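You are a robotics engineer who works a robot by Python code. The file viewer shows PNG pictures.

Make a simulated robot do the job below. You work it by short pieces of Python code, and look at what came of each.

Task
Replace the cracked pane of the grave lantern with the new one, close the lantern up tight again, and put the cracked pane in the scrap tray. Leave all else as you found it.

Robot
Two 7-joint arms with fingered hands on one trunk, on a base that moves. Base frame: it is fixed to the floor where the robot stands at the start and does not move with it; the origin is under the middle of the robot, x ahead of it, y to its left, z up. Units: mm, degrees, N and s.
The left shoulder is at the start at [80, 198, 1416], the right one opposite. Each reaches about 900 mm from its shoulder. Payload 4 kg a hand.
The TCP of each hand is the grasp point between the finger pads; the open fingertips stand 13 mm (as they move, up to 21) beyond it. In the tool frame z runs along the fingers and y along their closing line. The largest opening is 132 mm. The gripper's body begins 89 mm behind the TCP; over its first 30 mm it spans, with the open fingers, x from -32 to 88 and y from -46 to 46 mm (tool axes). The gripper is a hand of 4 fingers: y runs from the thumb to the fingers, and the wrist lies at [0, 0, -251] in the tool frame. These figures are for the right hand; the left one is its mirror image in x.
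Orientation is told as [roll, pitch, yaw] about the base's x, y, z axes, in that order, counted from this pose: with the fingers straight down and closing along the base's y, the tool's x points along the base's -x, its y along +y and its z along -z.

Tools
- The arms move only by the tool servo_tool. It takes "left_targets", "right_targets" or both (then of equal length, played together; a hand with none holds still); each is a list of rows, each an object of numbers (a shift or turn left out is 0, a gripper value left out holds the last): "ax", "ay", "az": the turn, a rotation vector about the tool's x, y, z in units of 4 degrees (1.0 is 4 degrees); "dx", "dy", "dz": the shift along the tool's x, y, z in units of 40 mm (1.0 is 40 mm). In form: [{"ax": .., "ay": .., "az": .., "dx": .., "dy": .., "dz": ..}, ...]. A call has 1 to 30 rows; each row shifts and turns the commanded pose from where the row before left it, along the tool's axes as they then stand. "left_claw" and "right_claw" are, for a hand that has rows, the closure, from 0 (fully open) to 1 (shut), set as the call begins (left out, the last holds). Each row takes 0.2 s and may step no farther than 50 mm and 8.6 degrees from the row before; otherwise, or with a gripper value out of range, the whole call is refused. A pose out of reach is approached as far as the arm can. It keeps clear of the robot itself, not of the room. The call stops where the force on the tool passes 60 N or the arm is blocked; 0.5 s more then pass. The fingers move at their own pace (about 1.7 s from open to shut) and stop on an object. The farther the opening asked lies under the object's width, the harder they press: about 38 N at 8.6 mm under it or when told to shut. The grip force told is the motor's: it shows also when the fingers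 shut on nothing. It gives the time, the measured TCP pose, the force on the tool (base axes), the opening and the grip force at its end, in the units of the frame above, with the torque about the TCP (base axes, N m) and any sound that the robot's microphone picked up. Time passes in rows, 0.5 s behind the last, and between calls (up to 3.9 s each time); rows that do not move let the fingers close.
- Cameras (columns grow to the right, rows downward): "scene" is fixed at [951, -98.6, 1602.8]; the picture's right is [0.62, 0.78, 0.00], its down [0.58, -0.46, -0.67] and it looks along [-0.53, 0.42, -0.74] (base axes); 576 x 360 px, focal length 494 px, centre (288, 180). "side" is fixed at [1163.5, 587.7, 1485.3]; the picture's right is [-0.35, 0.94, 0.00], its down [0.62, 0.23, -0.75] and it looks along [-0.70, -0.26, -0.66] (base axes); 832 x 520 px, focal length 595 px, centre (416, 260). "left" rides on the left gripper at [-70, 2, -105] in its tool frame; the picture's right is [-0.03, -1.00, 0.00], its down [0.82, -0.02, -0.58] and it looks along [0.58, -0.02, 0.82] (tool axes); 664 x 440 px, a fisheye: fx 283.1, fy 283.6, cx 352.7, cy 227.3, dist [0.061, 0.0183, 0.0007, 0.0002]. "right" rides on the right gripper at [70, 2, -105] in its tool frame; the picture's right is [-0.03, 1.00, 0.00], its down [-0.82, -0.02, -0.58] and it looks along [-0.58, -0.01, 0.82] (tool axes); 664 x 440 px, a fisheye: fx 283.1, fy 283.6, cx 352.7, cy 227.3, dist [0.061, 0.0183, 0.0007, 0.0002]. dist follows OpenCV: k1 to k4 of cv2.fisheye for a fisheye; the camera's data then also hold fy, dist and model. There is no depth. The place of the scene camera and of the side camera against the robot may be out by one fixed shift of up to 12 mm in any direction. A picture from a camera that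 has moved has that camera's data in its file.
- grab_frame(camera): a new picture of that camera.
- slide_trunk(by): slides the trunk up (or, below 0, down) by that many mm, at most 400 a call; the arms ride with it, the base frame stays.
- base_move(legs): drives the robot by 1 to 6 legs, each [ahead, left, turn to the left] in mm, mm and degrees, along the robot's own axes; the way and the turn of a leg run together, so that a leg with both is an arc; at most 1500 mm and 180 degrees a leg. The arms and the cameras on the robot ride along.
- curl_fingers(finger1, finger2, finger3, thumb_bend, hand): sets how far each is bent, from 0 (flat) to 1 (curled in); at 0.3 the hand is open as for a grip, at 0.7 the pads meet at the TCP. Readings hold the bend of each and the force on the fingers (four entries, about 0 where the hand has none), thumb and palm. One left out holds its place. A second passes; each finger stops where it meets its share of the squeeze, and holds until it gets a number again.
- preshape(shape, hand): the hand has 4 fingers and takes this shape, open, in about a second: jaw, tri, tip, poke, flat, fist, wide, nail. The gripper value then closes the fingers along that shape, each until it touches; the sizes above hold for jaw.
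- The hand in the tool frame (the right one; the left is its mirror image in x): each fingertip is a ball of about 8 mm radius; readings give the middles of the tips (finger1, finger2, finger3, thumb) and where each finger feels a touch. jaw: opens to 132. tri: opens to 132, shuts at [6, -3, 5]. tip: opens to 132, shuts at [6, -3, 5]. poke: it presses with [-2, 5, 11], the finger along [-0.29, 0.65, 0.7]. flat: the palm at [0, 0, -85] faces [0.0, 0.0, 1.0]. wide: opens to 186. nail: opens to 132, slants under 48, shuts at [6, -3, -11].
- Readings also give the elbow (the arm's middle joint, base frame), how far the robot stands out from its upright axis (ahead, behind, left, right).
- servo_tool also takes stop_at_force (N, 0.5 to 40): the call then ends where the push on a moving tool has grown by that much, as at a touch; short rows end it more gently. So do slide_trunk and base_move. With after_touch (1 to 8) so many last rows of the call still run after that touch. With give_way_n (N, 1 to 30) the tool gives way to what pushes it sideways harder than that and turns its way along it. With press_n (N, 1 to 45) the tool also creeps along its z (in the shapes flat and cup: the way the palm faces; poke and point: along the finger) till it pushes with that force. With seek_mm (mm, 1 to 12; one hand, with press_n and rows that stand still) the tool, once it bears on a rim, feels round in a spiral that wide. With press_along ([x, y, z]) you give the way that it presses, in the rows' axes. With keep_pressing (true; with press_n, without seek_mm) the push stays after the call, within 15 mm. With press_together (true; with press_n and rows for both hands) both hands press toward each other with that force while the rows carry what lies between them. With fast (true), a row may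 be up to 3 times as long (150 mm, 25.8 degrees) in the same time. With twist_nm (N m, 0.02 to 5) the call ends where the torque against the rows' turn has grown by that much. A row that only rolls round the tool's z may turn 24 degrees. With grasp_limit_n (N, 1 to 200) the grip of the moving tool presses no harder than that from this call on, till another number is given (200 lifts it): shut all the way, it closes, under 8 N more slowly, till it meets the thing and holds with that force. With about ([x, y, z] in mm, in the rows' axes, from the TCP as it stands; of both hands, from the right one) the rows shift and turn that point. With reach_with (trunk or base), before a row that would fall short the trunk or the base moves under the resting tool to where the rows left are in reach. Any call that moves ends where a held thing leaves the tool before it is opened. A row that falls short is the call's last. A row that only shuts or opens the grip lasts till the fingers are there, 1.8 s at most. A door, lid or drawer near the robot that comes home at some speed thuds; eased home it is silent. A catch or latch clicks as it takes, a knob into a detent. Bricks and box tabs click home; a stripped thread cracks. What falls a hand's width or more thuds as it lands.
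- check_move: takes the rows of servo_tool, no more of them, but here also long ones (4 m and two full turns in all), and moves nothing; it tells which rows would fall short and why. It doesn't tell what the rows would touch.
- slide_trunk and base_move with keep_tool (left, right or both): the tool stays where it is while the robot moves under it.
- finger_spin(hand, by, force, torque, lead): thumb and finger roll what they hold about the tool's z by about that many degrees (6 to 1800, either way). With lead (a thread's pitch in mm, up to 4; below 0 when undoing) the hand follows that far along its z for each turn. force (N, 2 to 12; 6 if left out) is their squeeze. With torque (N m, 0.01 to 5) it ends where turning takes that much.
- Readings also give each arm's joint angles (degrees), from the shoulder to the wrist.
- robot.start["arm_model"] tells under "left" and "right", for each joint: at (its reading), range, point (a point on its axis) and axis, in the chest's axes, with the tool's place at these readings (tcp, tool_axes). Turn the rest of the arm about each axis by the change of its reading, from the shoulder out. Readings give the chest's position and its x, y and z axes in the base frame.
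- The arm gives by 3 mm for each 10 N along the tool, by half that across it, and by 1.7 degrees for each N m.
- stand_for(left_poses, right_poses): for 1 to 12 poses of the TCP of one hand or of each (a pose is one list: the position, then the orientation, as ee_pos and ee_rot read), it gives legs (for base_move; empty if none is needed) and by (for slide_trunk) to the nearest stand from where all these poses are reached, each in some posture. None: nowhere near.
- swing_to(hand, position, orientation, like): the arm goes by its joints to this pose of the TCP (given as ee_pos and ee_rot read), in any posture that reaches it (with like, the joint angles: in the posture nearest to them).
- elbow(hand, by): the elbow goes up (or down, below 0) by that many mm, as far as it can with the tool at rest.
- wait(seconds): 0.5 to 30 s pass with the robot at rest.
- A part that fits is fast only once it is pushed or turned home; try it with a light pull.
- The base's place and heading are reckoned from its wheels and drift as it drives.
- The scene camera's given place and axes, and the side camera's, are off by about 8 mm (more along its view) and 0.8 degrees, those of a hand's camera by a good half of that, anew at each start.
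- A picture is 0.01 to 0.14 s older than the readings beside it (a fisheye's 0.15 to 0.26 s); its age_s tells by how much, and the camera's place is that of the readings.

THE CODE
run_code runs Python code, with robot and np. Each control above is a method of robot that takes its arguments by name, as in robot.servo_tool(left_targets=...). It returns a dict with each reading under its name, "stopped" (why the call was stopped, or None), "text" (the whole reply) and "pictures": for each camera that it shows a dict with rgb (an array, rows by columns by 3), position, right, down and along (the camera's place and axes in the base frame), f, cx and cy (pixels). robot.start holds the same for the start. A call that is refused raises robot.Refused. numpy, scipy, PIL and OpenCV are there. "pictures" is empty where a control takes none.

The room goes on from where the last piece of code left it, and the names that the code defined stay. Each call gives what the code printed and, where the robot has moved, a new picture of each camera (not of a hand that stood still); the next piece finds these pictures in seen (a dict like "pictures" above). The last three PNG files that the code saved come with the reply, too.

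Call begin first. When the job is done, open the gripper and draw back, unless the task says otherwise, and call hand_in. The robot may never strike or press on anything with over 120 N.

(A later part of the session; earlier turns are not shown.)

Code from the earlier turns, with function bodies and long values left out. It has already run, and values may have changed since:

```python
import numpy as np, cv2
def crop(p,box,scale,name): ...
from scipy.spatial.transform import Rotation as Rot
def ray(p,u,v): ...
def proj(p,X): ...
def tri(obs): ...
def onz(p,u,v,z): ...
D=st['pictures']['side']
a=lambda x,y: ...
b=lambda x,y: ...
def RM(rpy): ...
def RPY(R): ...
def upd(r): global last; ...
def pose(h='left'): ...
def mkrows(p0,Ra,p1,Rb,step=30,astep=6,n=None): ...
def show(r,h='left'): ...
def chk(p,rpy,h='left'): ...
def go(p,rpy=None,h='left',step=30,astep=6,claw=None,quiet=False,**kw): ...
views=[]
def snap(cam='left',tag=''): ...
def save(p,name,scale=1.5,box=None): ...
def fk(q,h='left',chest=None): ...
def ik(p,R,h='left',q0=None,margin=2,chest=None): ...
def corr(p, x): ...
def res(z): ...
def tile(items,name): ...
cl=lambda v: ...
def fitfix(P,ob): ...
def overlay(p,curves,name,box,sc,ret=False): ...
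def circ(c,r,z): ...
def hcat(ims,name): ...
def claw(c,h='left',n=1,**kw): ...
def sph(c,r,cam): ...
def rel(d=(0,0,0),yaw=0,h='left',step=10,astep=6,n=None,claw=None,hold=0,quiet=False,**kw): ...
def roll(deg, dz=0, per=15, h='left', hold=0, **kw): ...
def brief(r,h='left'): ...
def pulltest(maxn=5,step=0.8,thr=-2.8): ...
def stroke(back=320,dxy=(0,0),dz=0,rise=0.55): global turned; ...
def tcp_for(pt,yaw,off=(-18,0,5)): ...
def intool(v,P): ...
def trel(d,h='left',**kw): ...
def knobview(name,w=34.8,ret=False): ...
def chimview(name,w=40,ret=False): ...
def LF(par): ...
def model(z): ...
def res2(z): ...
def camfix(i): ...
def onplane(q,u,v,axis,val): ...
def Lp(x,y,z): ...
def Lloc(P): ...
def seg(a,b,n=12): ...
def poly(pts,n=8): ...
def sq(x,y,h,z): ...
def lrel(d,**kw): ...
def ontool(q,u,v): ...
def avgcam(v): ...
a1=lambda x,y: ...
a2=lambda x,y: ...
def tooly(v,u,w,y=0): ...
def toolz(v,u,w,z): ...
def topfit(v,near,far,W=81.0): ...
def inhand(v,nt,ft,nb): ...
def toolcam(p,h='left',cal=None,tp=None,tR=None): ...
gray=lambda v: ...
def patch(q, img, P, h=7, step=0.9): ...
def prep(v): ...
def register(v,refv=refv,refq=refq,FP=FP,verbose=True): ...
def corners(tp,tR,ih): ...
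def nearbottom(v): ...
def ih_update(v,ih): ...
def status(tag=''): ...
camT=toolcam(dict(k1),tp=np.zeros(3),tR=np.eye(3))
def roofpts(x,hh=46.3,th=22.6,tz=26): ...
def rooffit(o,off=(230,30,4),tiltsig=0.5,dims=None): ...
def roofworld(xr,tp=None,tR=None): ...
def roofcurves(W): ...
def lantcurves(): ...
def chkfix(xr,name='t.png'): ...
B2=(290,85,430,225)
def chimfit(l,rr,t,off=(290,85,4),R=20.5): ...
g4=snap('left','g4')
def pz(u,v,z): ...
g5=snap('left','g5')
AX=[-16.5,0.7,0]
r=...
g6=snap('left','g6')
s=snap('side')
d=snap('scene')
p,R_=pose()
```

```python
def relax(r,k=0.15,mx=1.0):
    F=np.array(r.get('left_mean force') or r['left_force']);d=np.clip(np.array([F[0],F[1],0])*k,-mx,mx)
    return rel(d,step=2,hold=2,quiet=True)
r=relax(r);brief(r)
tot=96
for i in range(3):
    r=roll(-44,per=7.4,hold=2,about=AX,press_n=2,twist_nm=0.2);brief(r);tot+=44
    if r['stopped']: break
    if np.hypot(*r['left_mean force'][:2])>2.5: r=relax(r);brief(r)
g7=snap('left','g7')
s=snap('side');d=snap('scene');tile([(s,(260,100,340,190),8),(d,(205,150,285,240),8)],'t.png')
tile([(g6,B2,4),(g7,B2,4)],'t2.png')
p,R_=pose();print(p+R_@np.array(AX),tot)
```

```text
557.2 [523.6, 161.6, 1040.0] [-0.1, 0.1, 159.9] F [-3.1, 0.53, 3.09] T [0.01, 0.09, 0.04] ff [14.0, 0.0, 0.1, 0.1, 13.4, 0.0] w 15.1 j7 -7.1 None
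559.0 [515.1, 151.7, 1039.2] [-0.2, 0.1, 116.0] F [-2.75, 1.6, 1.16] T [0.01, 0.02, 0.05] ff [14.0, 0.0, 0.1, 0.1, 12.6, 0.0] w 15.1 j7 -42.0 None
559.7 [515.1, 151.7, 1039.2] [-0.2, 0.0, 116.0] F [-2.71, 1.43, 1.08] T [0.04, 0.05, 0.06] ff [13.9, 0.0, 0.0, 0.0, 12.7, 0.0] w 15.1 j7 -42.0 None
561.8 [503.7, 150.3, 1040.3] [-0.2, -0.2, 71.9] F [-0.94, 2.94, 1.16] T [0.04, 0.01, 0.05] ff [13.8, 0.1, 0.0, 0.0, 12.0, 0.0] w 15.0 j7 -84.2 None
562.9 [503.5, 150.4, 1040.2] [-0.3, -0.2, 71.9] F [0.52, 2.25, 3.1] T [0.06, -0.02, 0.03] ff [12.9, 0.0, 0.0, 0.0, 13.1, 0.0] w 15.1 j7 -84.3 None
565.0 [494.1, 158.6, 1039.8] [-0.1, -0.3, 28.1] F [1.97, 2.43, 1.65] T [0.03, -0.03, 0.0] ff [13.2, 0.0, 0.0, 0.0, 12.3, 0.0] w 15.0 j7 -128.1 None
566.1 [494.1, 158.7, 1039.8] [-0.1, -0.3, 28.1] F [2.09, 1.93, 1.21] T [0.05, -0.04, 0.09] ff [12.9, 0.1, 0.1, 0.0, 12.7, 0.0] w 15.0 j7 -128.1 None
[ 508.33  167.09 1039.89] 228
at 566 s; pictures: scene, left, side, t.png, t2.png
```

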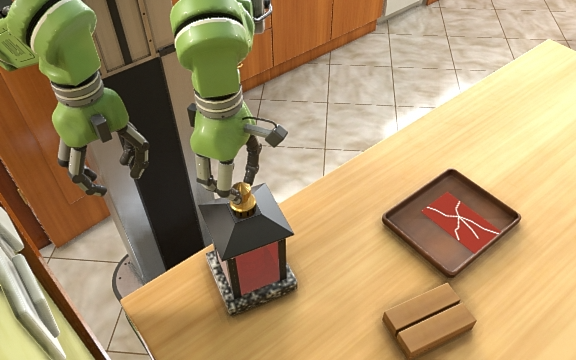

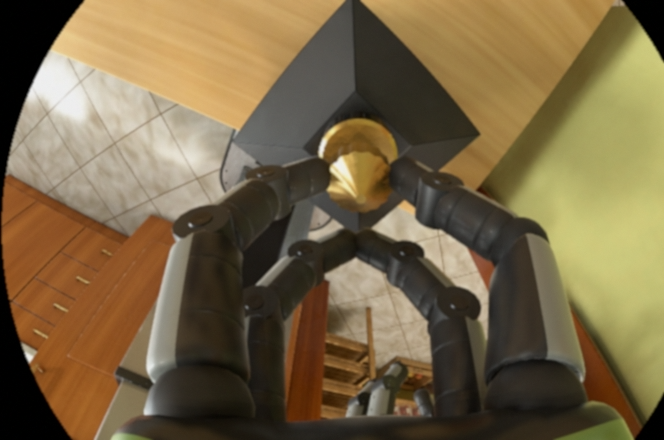

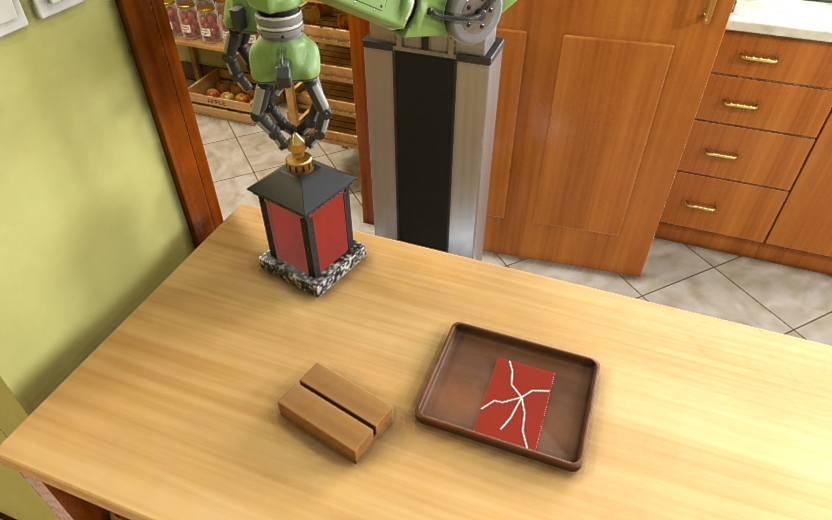

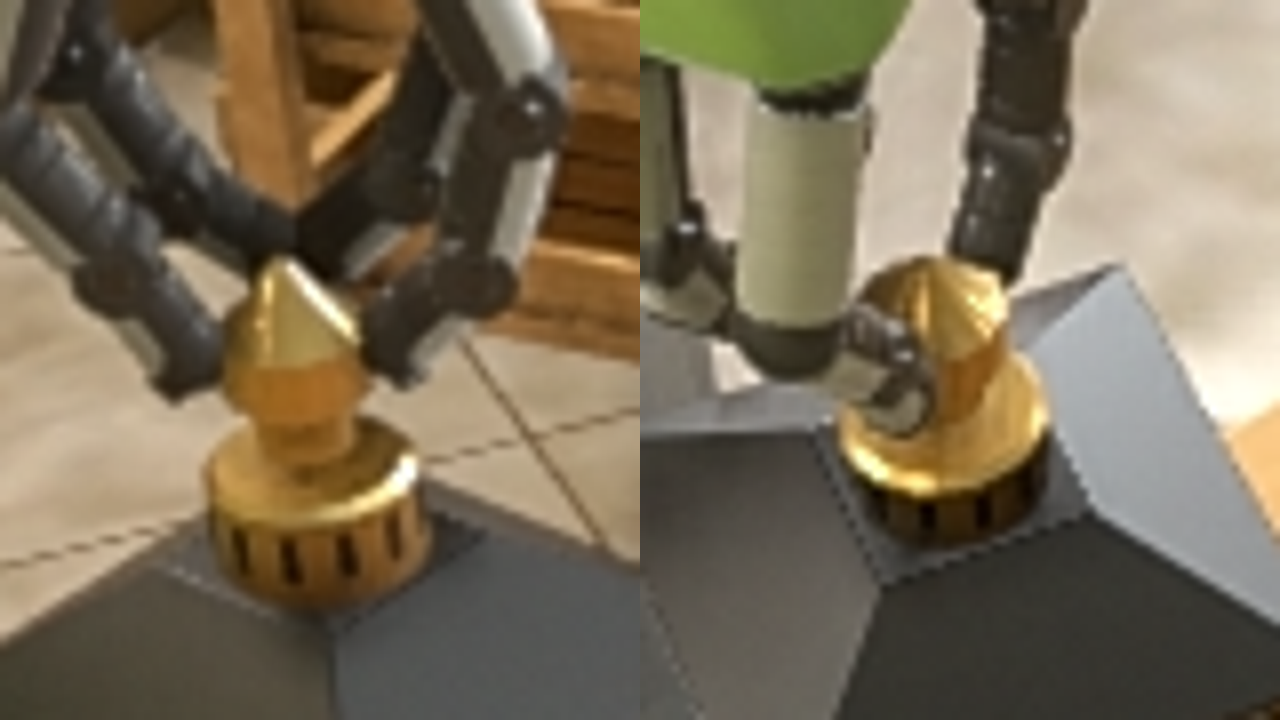

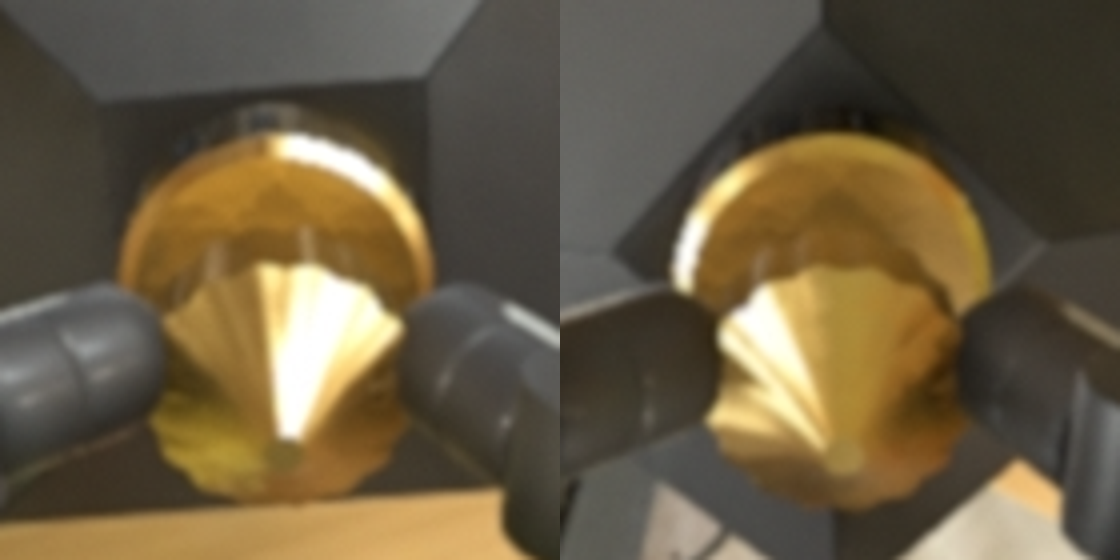

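```python
r=rel((0,0,3),step=0.5,quiet=True,stop_at_force=4);brief(r)
r=upd(robot.wait(seconds=0.6));brief(r)
g8=snap('left','g8')
s8=snap('side');tile([(s,(260,100,340,190),8),(s8,(260,100,340,190),8)],'t.png')
tile([(g7,B2,4),(g8,B2,4)],'t2.png')
```

```text
567.8 [494.2, 158.7, 1040.2] [-0.1, -0.1, 28.4] F [-0.6, 2.2, -2.6] T [0.0, 0.02, -0.02] ff [12.8, 0.0, 0.0, 0.1, 11.9, 0.1] w 14.5 j7 -133.6 stopped in row 6 (left hand): the force on the tool changed by as much as was asked; the commanded pose now lies on the row's line, as far along as the tool got
568.4 [494.1, 158.7, 1040.2] [-0.1, -0.1, 28.4] F [1.92, 1.74, -1.76] T [0.06, 0.01, 0.02] ff [12.6, 0.0, 0.1, 0.0, 12.2, 0.0] w 14.5 j7 -133.6 None
at 568 s; pictures: scene, side, t.png, t2.png
```

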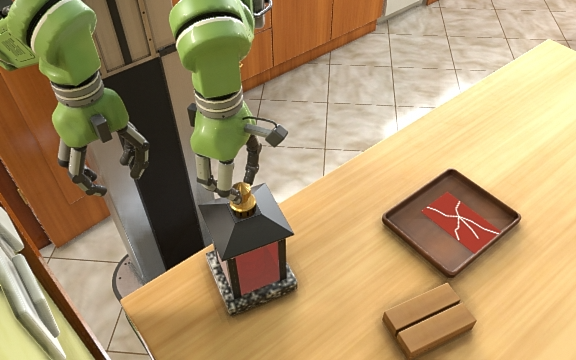

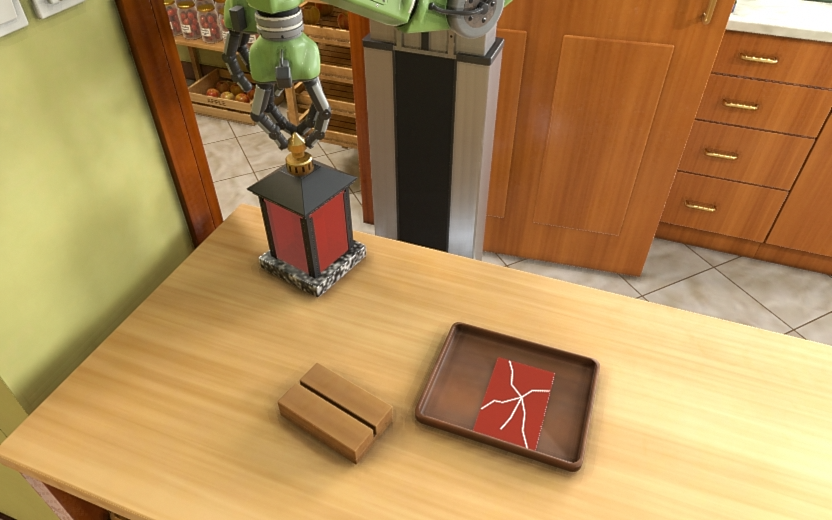

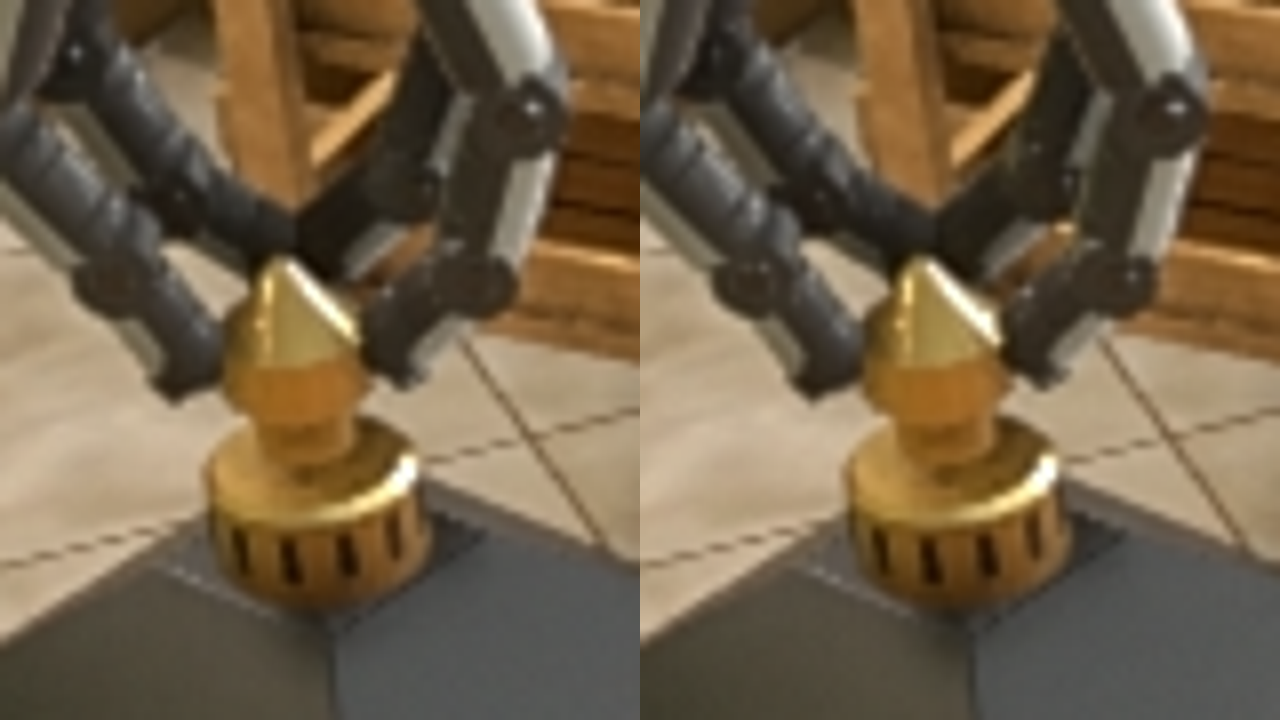

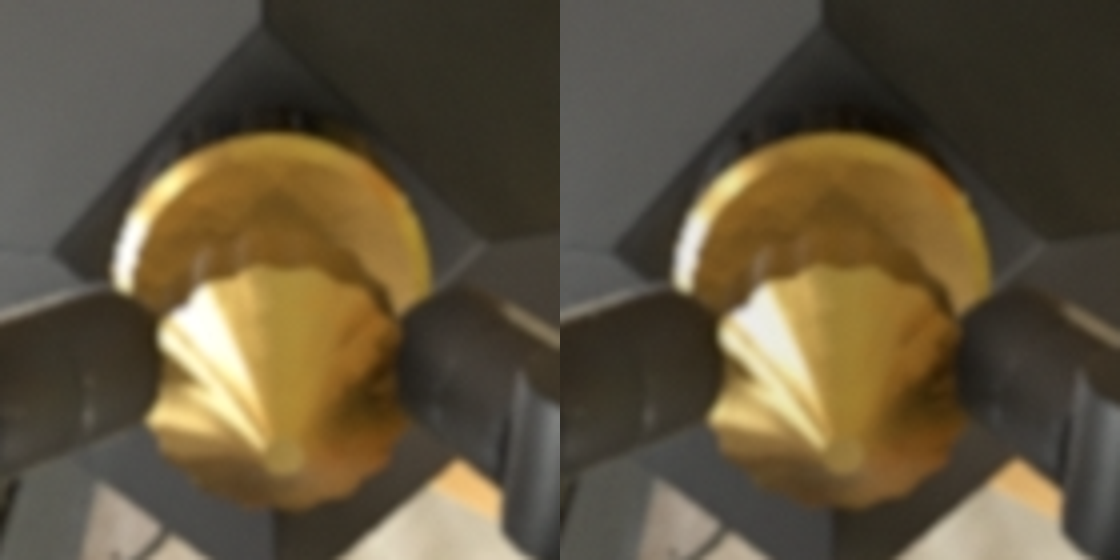

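```python
r=rel((0,0,-1),step=1,hold=1,quiet=True);brief(r)
r=claw(0.62,n=1,grasp_limit_n=14);brief(r)
r=claw(0.62,n=2,grasp_limit_n=30);brief(r)
def rollab(deg,ax,per=8.4,**kw):
    n=int(np.ceil(abs(deg)/per/28));
    for i in range(n):
        r=roll(deg/n,per=per,about=list(ax),**kw)
        if r['stopped']: break
    return r
r=rollab(296,AX);brief(r)
p,R_=pose();print(p+R_@np.array(AX))
knobview('kv.png',w=32.5)
```

```text
569.3 [494.5, 158.6, 1040.0] [-0.1, -0.2, 28.5] F [2.9, 2.7, 0.7] T [-0.01, -0.01, 0.05] ff [13.2, 0.1, 0.1, 0.0, 12.9, 0.0] w 14.0 j7 -133.7 None
570.9 [493.5, 158.8, 1039.2] [-0.1, -0.2, 28.4] F [0.46, 0.58, 0.29] T [0.0, 0.01, 0.01] ff [0.0, 0.0, 0.0, 0.0, 0.0, 0.0] w 50.3 j7 -133.7 None
571.4 [493.6, 158.9, 1039.2] [-0.1, -0.2, 28.4] F [0.31, -0.16, 0.18] T [-0.01, 0.01, -0.01] ff [0.1, 0.1, 0.1, 0.0, 0.0, 0.0] w 50.3 j7 -133.7 None
579.6 [494.4, 173.8, 1039.6] [0.0, -0.3, -35.7] F [-1.1, 0.2, -0.2] T [0.01, 0.03, 0.01] ff [0.1, 0.0, 0.0, 0.1, 0.1, 0.0] w 50.3 j7 148.2 None
[ 508.21  164.74 1039.69]
at 580 s; pictures: scene, left, side, kv.png
```

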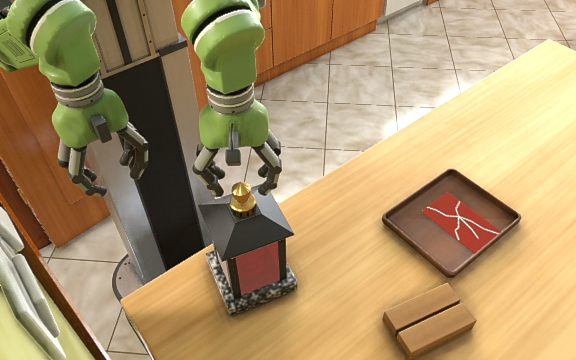

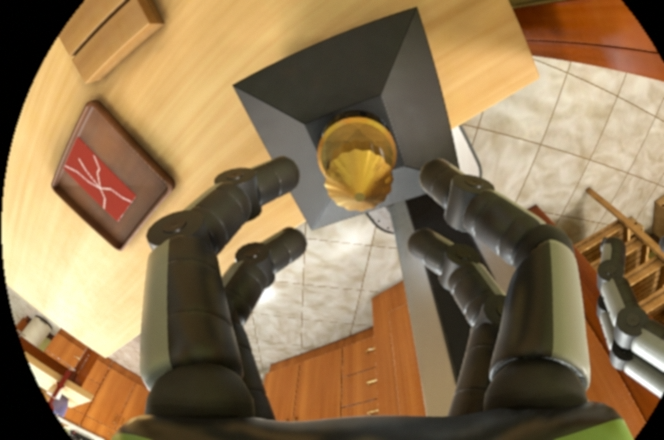

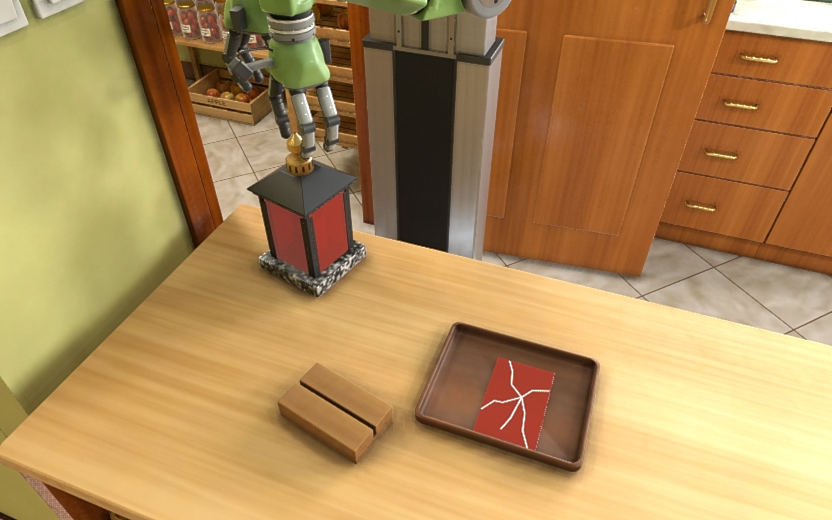

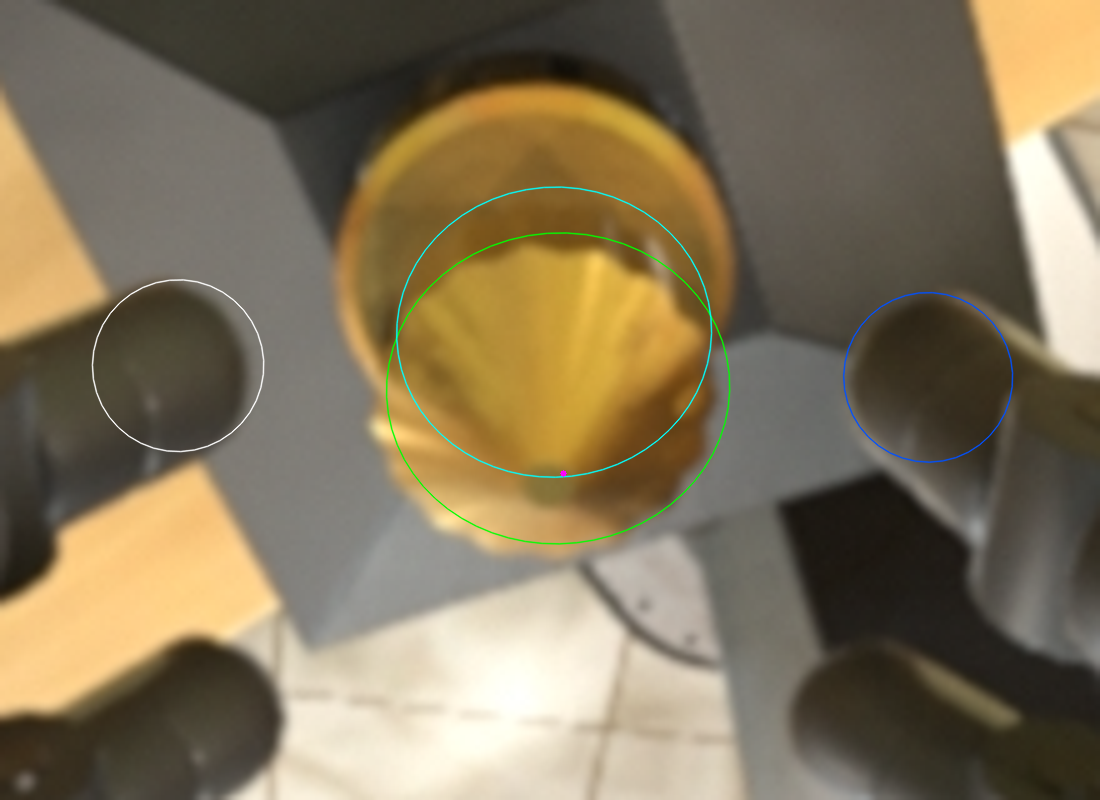

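```python
AX=[-17.5,0.4,0]
r=trel((0.8,0.8,0),step=1,hold=1,quiet=True);brief(r)
def grip(f=14):
    r=claw(0.74,n=2,grasp_limit_n=14)
    r=claw(1.0,n=4,grasp_limit_n=8)
    r=claw(1.0,n=5,grasp_limit_n=f);return r
def axtorque(r):
    p,R_=pose();F=np.array(r.get('left_mean force') or r['left_force']);T=np.array(r['left_wrist_torque'])
    return round(float(T[2]-np.cross(R_@np.array(AX)/1000,F)[2]),3)
def stroke(deg=296,n=4,tw=0.2):
    global tot
    for i in range(n):
        y0=pose()[1]
        r=roll(-deg/n,per=8.3,hold=2,about=AX,press_n=2,twist_nm=tw);brief(r)
        a=np.degrees(Rot.from_matrix(pose()[1]@y0.T).as_rotvec()[2]);tot-=a
        print('    total',round(tot),'axis torque',axtorque(r))
        if r['stopped']: return r
        if np.hypot(*r['left_mean force'][:2])>3.5: r=relax(r,k=0.2);brief(r)
    return r
r=grip();brief(r);print(r['left_touch'])
r=stroke()
g9=snap('left','g9');s9=snap('side');tile([(D,(260,100,340,190),8),(s9,(260,100,340,190),8)],'t.png')
tile([(g8,B2,4),(g9,B2,4)],'t2.png')
```

```text
580.3 [492.9, 177.1, 1039.6] [0.0, -0.2, -35.9] F [-0.2, 0.1, 0.4] T [0.01, -0.01, 0.04] ff [0.0, 0.0, 0.0, 0.1, 0.0, 0.0] w 50.3 j7 147.9 None
584.8 [492.9, 177.2, 1039.2] [0.0, -0.1, -35.9] F [-0.04, 0.18, -0.08] T [0.01, 0.01, -0.03] ff [11.8, 0.1, 0.1, 0.0, 11.8, 0.0] w 16.8 j7 147.9 None
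[[-18.6, 14.2, 4.6], None, None, [-18.4, -15.7, 5.2]]
587.3 [514.1, 182.6, 1037.7] [0.3, 0.1, -110.2] F [0.18, -2.84, 2.85] T [-0.06, 0.0, 0.04] ff [14.2, 0.0, 0.1, 0.1, 11.8, 0.0] w 16.9 j7 79.3 None
    total 302 axis torque 0.021
589.8 [525.6, 163.7, 1038.8] [0.2, 0.1, 176.0] F [-2.16, -3.7, 2.37] T [-0.04, 0.04, 0.06] ff [13.9, 0.0, 0.0, 0.0, 11.5, 0.0] w 16.9 j7 15.9 None
    total 376 axis torque -0.006
590.8 [525.5, 163.6, 1038.9] [0.1, 0.1, 176.1] F [-2.06, -2.33, 1.67] T [-0.01, 0.02, 0.03] ff [13.7, 0.0, 0.0, 0.0, 11.7, 0.0] w 16.9 j7 16.0 None
593.5 [510.3, 148.7, 1037.6] [-0.1, 0.0, 102.2] F [-2.29, -0.55, 2.59] T [0.05, 0.0, 0.06] ff [13.7, 0.0, 0.1, 0.1, 11.6, 0.0] w 15.8 j7 -54.7 None
    total 450 axis torque 0.019
596.2 [493.1, 156.9, 1038.0] [-0.5, -0.5, 28.1] F [-1.47, 1.63, 1.83] T [0.01, -0.01, 0.06] ff [14.1, 0.1, 0.0, 0.0, 11.7, 0.1] w 15.7 j7 -128.2 None
    total 524 axis torque 0.023
at 596 s; pictures: scene, left, side, t.png, t2.png
```

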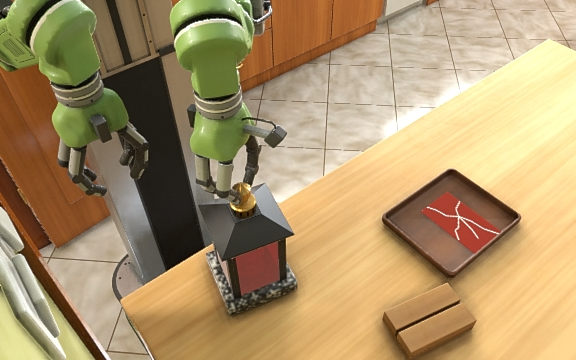

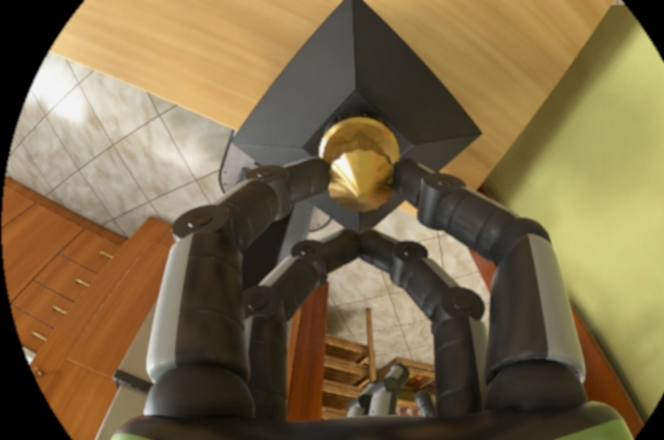

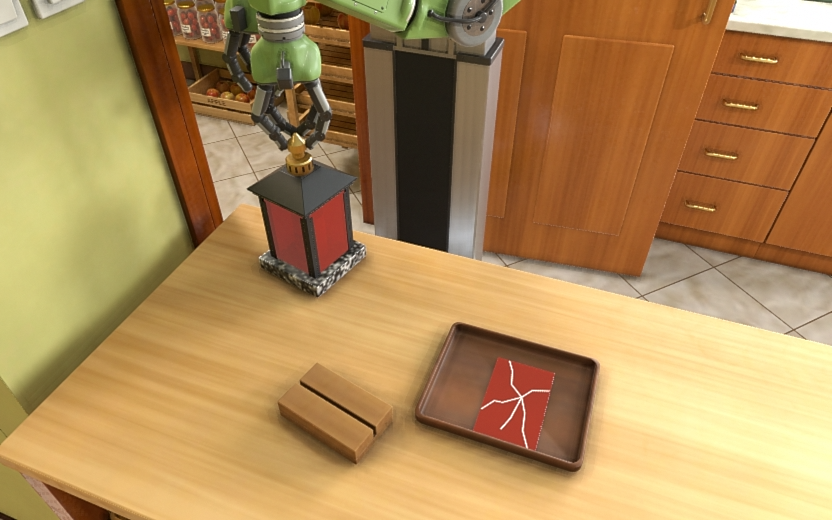

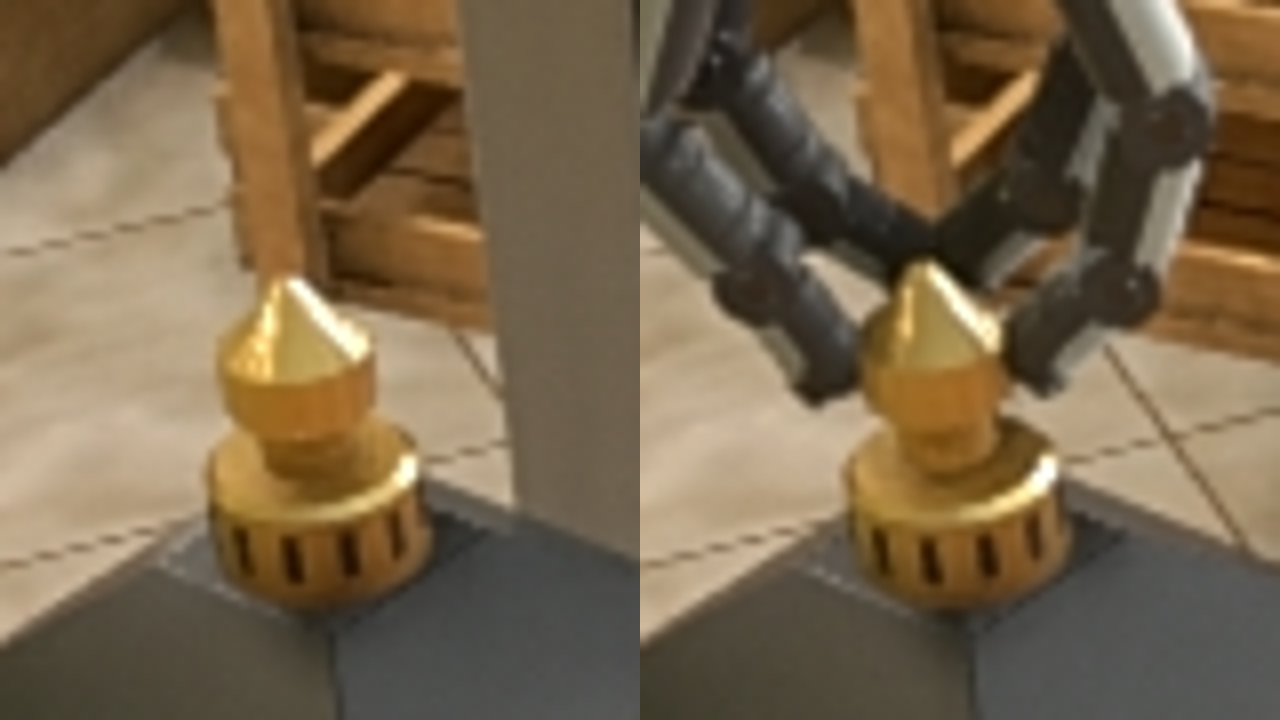

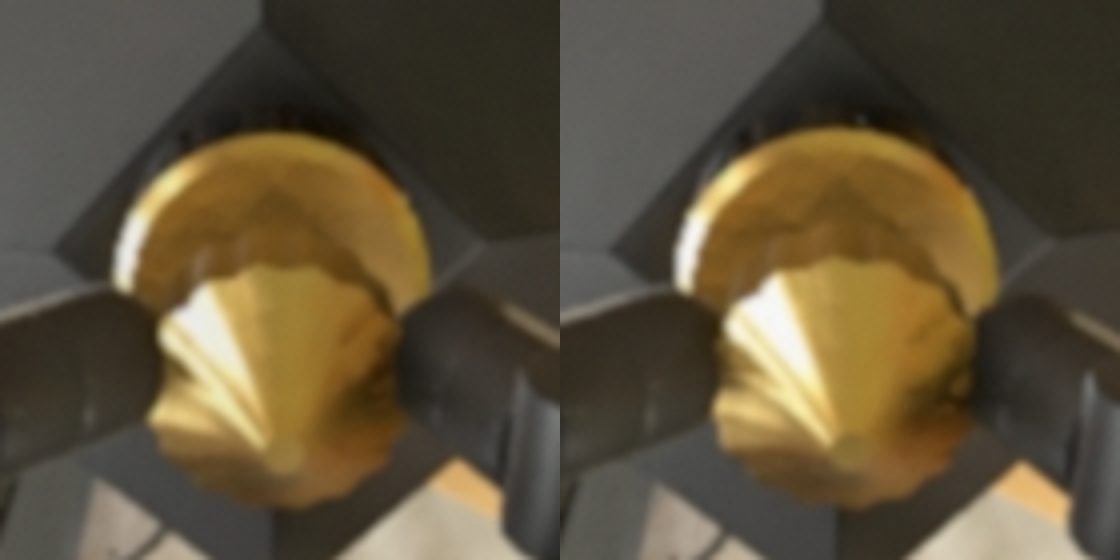

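```python
def back(deg=296,dz=0.3):
    r=claw(0.62,n=1,grasp_limit_n=14)
    r=claw(0.62,n=1,grasp_limit_n=30)
    r=rollab(deg,AX)
    if dz: r=rel((0,0,dz),hold=1,quiet=True)
    brief(r);return r
r=back();knobview('kv.png',w=32.5)
r=grip();brief(r);print(r['left_touch'])
r=stroke()
g10=snap('left','g10');s10=snap('side');tile([(D,(260,100,340,190),8),(s10,(260,100,340,190),8)],'t.png')
tile([(g9,B2,4),(g10,B2,4)],'t2.png')
```

```text
606.5 [492.6, 176.2, 1037.0] [0.2, -0.1, -35.9] F [1.3, -0.8, -0.8] T [-0.01, -0.02, -0.01] ff [0.1, 0.1, 0.0, 0.1, 0.0, 0.0] w 51.1 j7 147.5 None
610.8 [492.5, 176.1, 1037.2] [0.2, -0.2, -36.3] F [-0.15, -0.45, 0.32] T [-0.01, 0.04, 0.01] ff [11.9, 0.0, 0.0, 0.0, 12.1, 0.0] w 14.7 j7 147.5 None
[[-18.1, 13.9, 4.9], None, None, [-17.5, -14.3, 4.9]]
613.3 [513.6, 182.5, 1035.5] [0.3, 0.0, -109.9] F [0.08, 0.31, 1.68] T [-0.03, 0.01, 0.01] ff [12.5, 0.0, 0.0, 0.0, 12.9, 0.0] w 14.4 j7 79.0 None
    total 598 axis torque 0.01
615.7 [525.5, 165.5, 1036.7] [0.1, 0.4, 175.9] F [-0.02, 0.14, 1.15] T [0.0, 0.04, 0.07] ff [12.9, 0.1, 0.0, 0.0, 12.7, 0.0] w 14.4 j7 16.1 None
    total 672 axis torque 0.072
618.0 [511.6, 149.4, 1035.8] [-0.1, 0.0, 101.8] F [0.42, 0.83, 1.54] T [0.0, 0.02, 0.04] ff [13.1, 0.0, 0.1, 0.0, 13.4, 0.1] w 14.9 j7 -54.9 None
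    total 746 axis torque 0.05
620.4 [493.6, 157.2, 1035.1] [0.0, -0.5, 28.2] F [-0.49, 0.1, 2.56] T [0.05, -0.02, 0.06] ff [13.8, 0.0, 0.0, 0.0, 13.4, 0.0] w 14.9 j7 -127.8 None
    total 820 axis torque 0.054
at 620 s; pictures: scene, side, kv.png, t.png, t2.png
```

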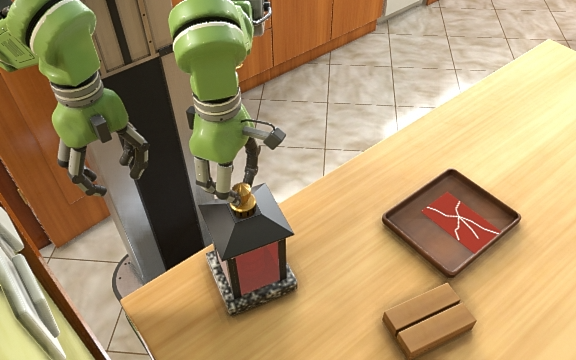

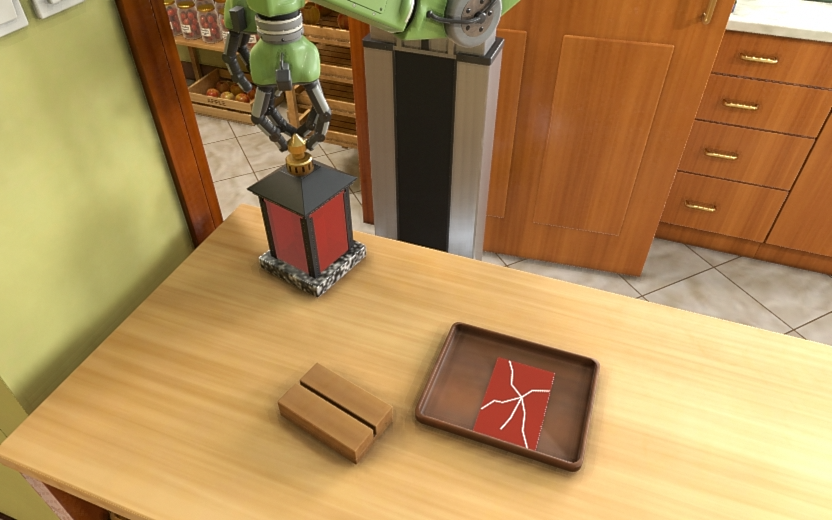

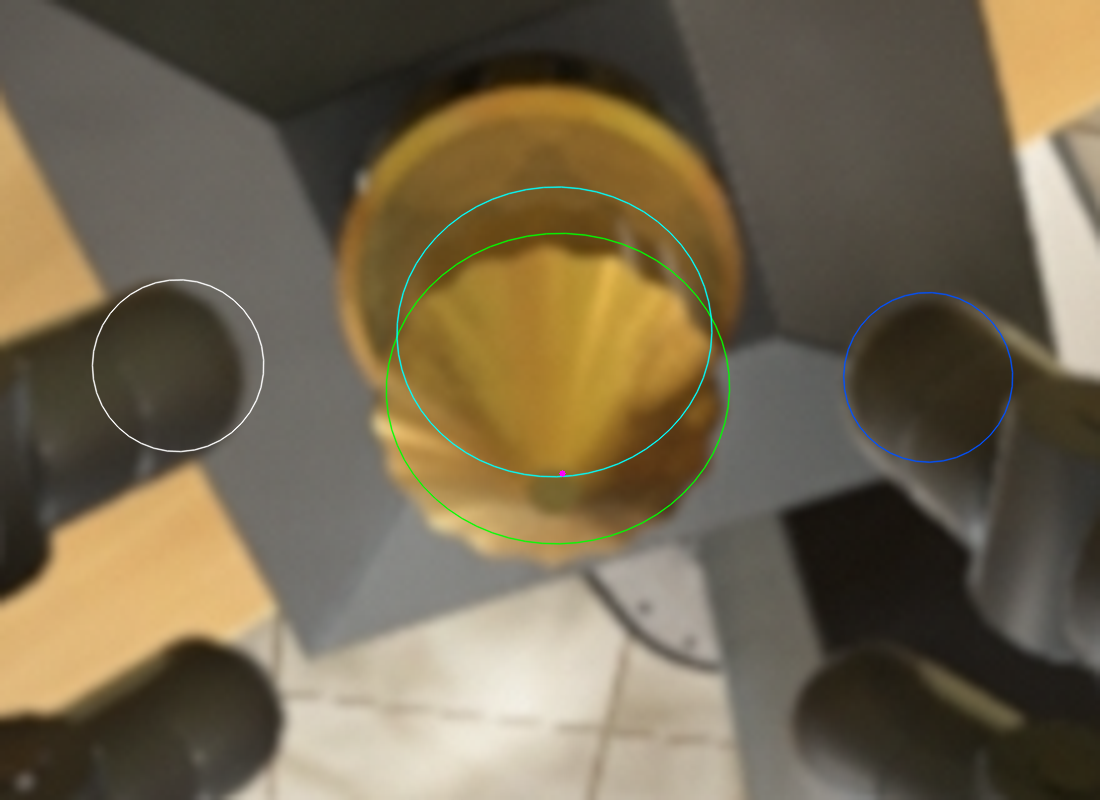

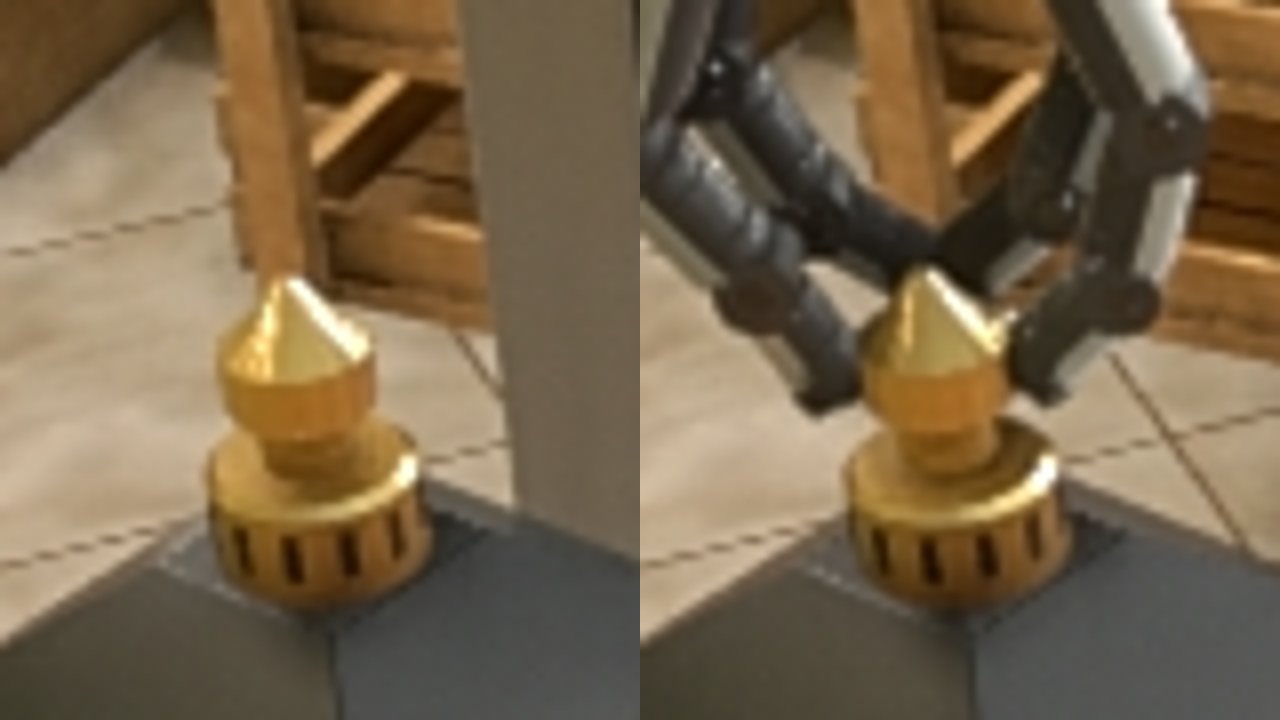

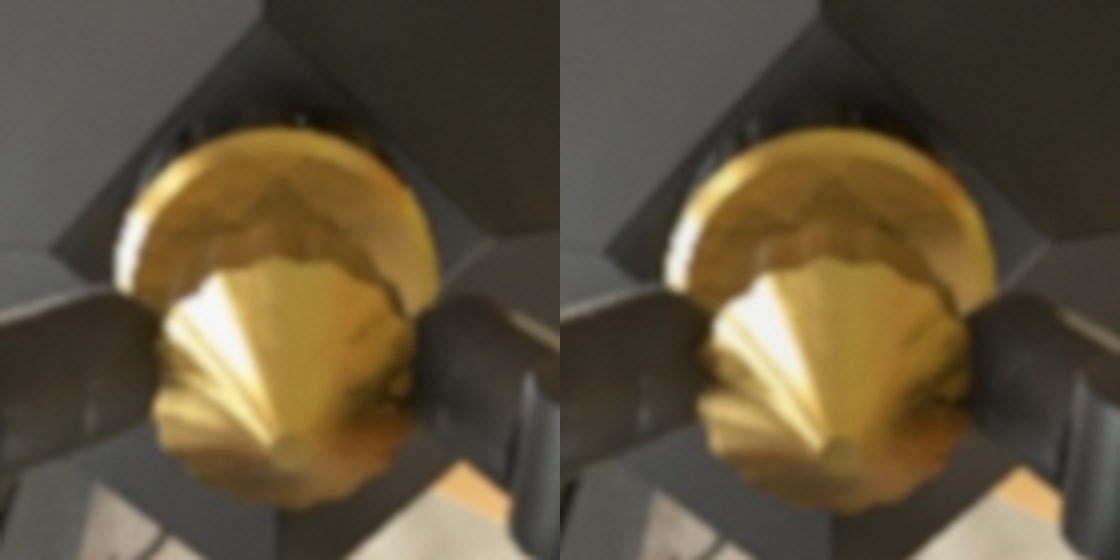

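```python
r=back(dz=2.8);knobview('kv.png',w=33.5)
r=grip();brief(r);print(r['left_touch'])
r=stroke()
g11=snap('left','g11');s11=snap('side');tile([(D,(260,100,340,190),8),(s11,(260,100,340,190),8)],'t.png')
tile([(g10,B2,4),(g11,B2,4)],'t2.png')
```

```text
631.0 [493.8, 176.4, 1037.9] [0.1, -0.2, -36.0] F [1.2, 1.0, -0.2] T [-0.01, -0.02, 0.04] ff [0.1, 0.1, 0.1, 0.0, 0.1, 0.0] w 49.6 j7 147.8 None
635.8 [494.0, 176.4, 1037.6] [0.1, -0.1, -36.0] F [-0.75, -1.68, -0.07] T [0.01, 0.08, -0.05] ff [12.0, 0.0, 0.0, 0.1, 13.0, 0.0] w 15.2 j7 147.8 None
[[-18.1, 14.3, 5.3], None, None, [-18.5, -14.3, 5.1]]
638.2 [514.7, 181.4, 1035.8] [0.5, 0.1, -110.1] F [-1.63, -1.91, 2.36] T [-0.1, 0.04, -0.02] ff [13.4, 0.1, 0.1, 0.0, 13.8, 0.0] w 15.0 j7 78.7 None
    total 894 axis torque -0.004
640.9 [526.0, 164.4, 1035.1] [0.1, 0.3, 176.2] F [-2.34, -1.34, 1.86] T [0.0, 0.05, 0.07] ff [14.4, 0.0, 0.1, 0.0, 13.3, 0.0] w 15.5 j7 16.1 None
    total 967 axis torque 0.045
643.6 [512.2, 148.1, 1034.6] [-0.2, 0.1, 102.0] F [-1.92, -0.99, 1.92] T [0.08, 0.01, 0.05] ff [13.8, 0.0, 0.0, 0.0, 12.7, 0.1] w 15.6 j7 -55.1 None
    total 1042 axis torque 0.013
646.0 [493.3, 157.2, 1034.4] [-0.2, -0.4, 27.9] F [-0.13, -0.23, 2.49] T [-0.04, -0.06, 0.03] ff [13.2, 0.1, 0.0, 0.0, 14.2, 0.0] w 15.6 j7 -128.2 None
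    total 1116 axis torque 0.032
at 646 s; pictures: scene, side, kv.png, t.png, t2.png
```

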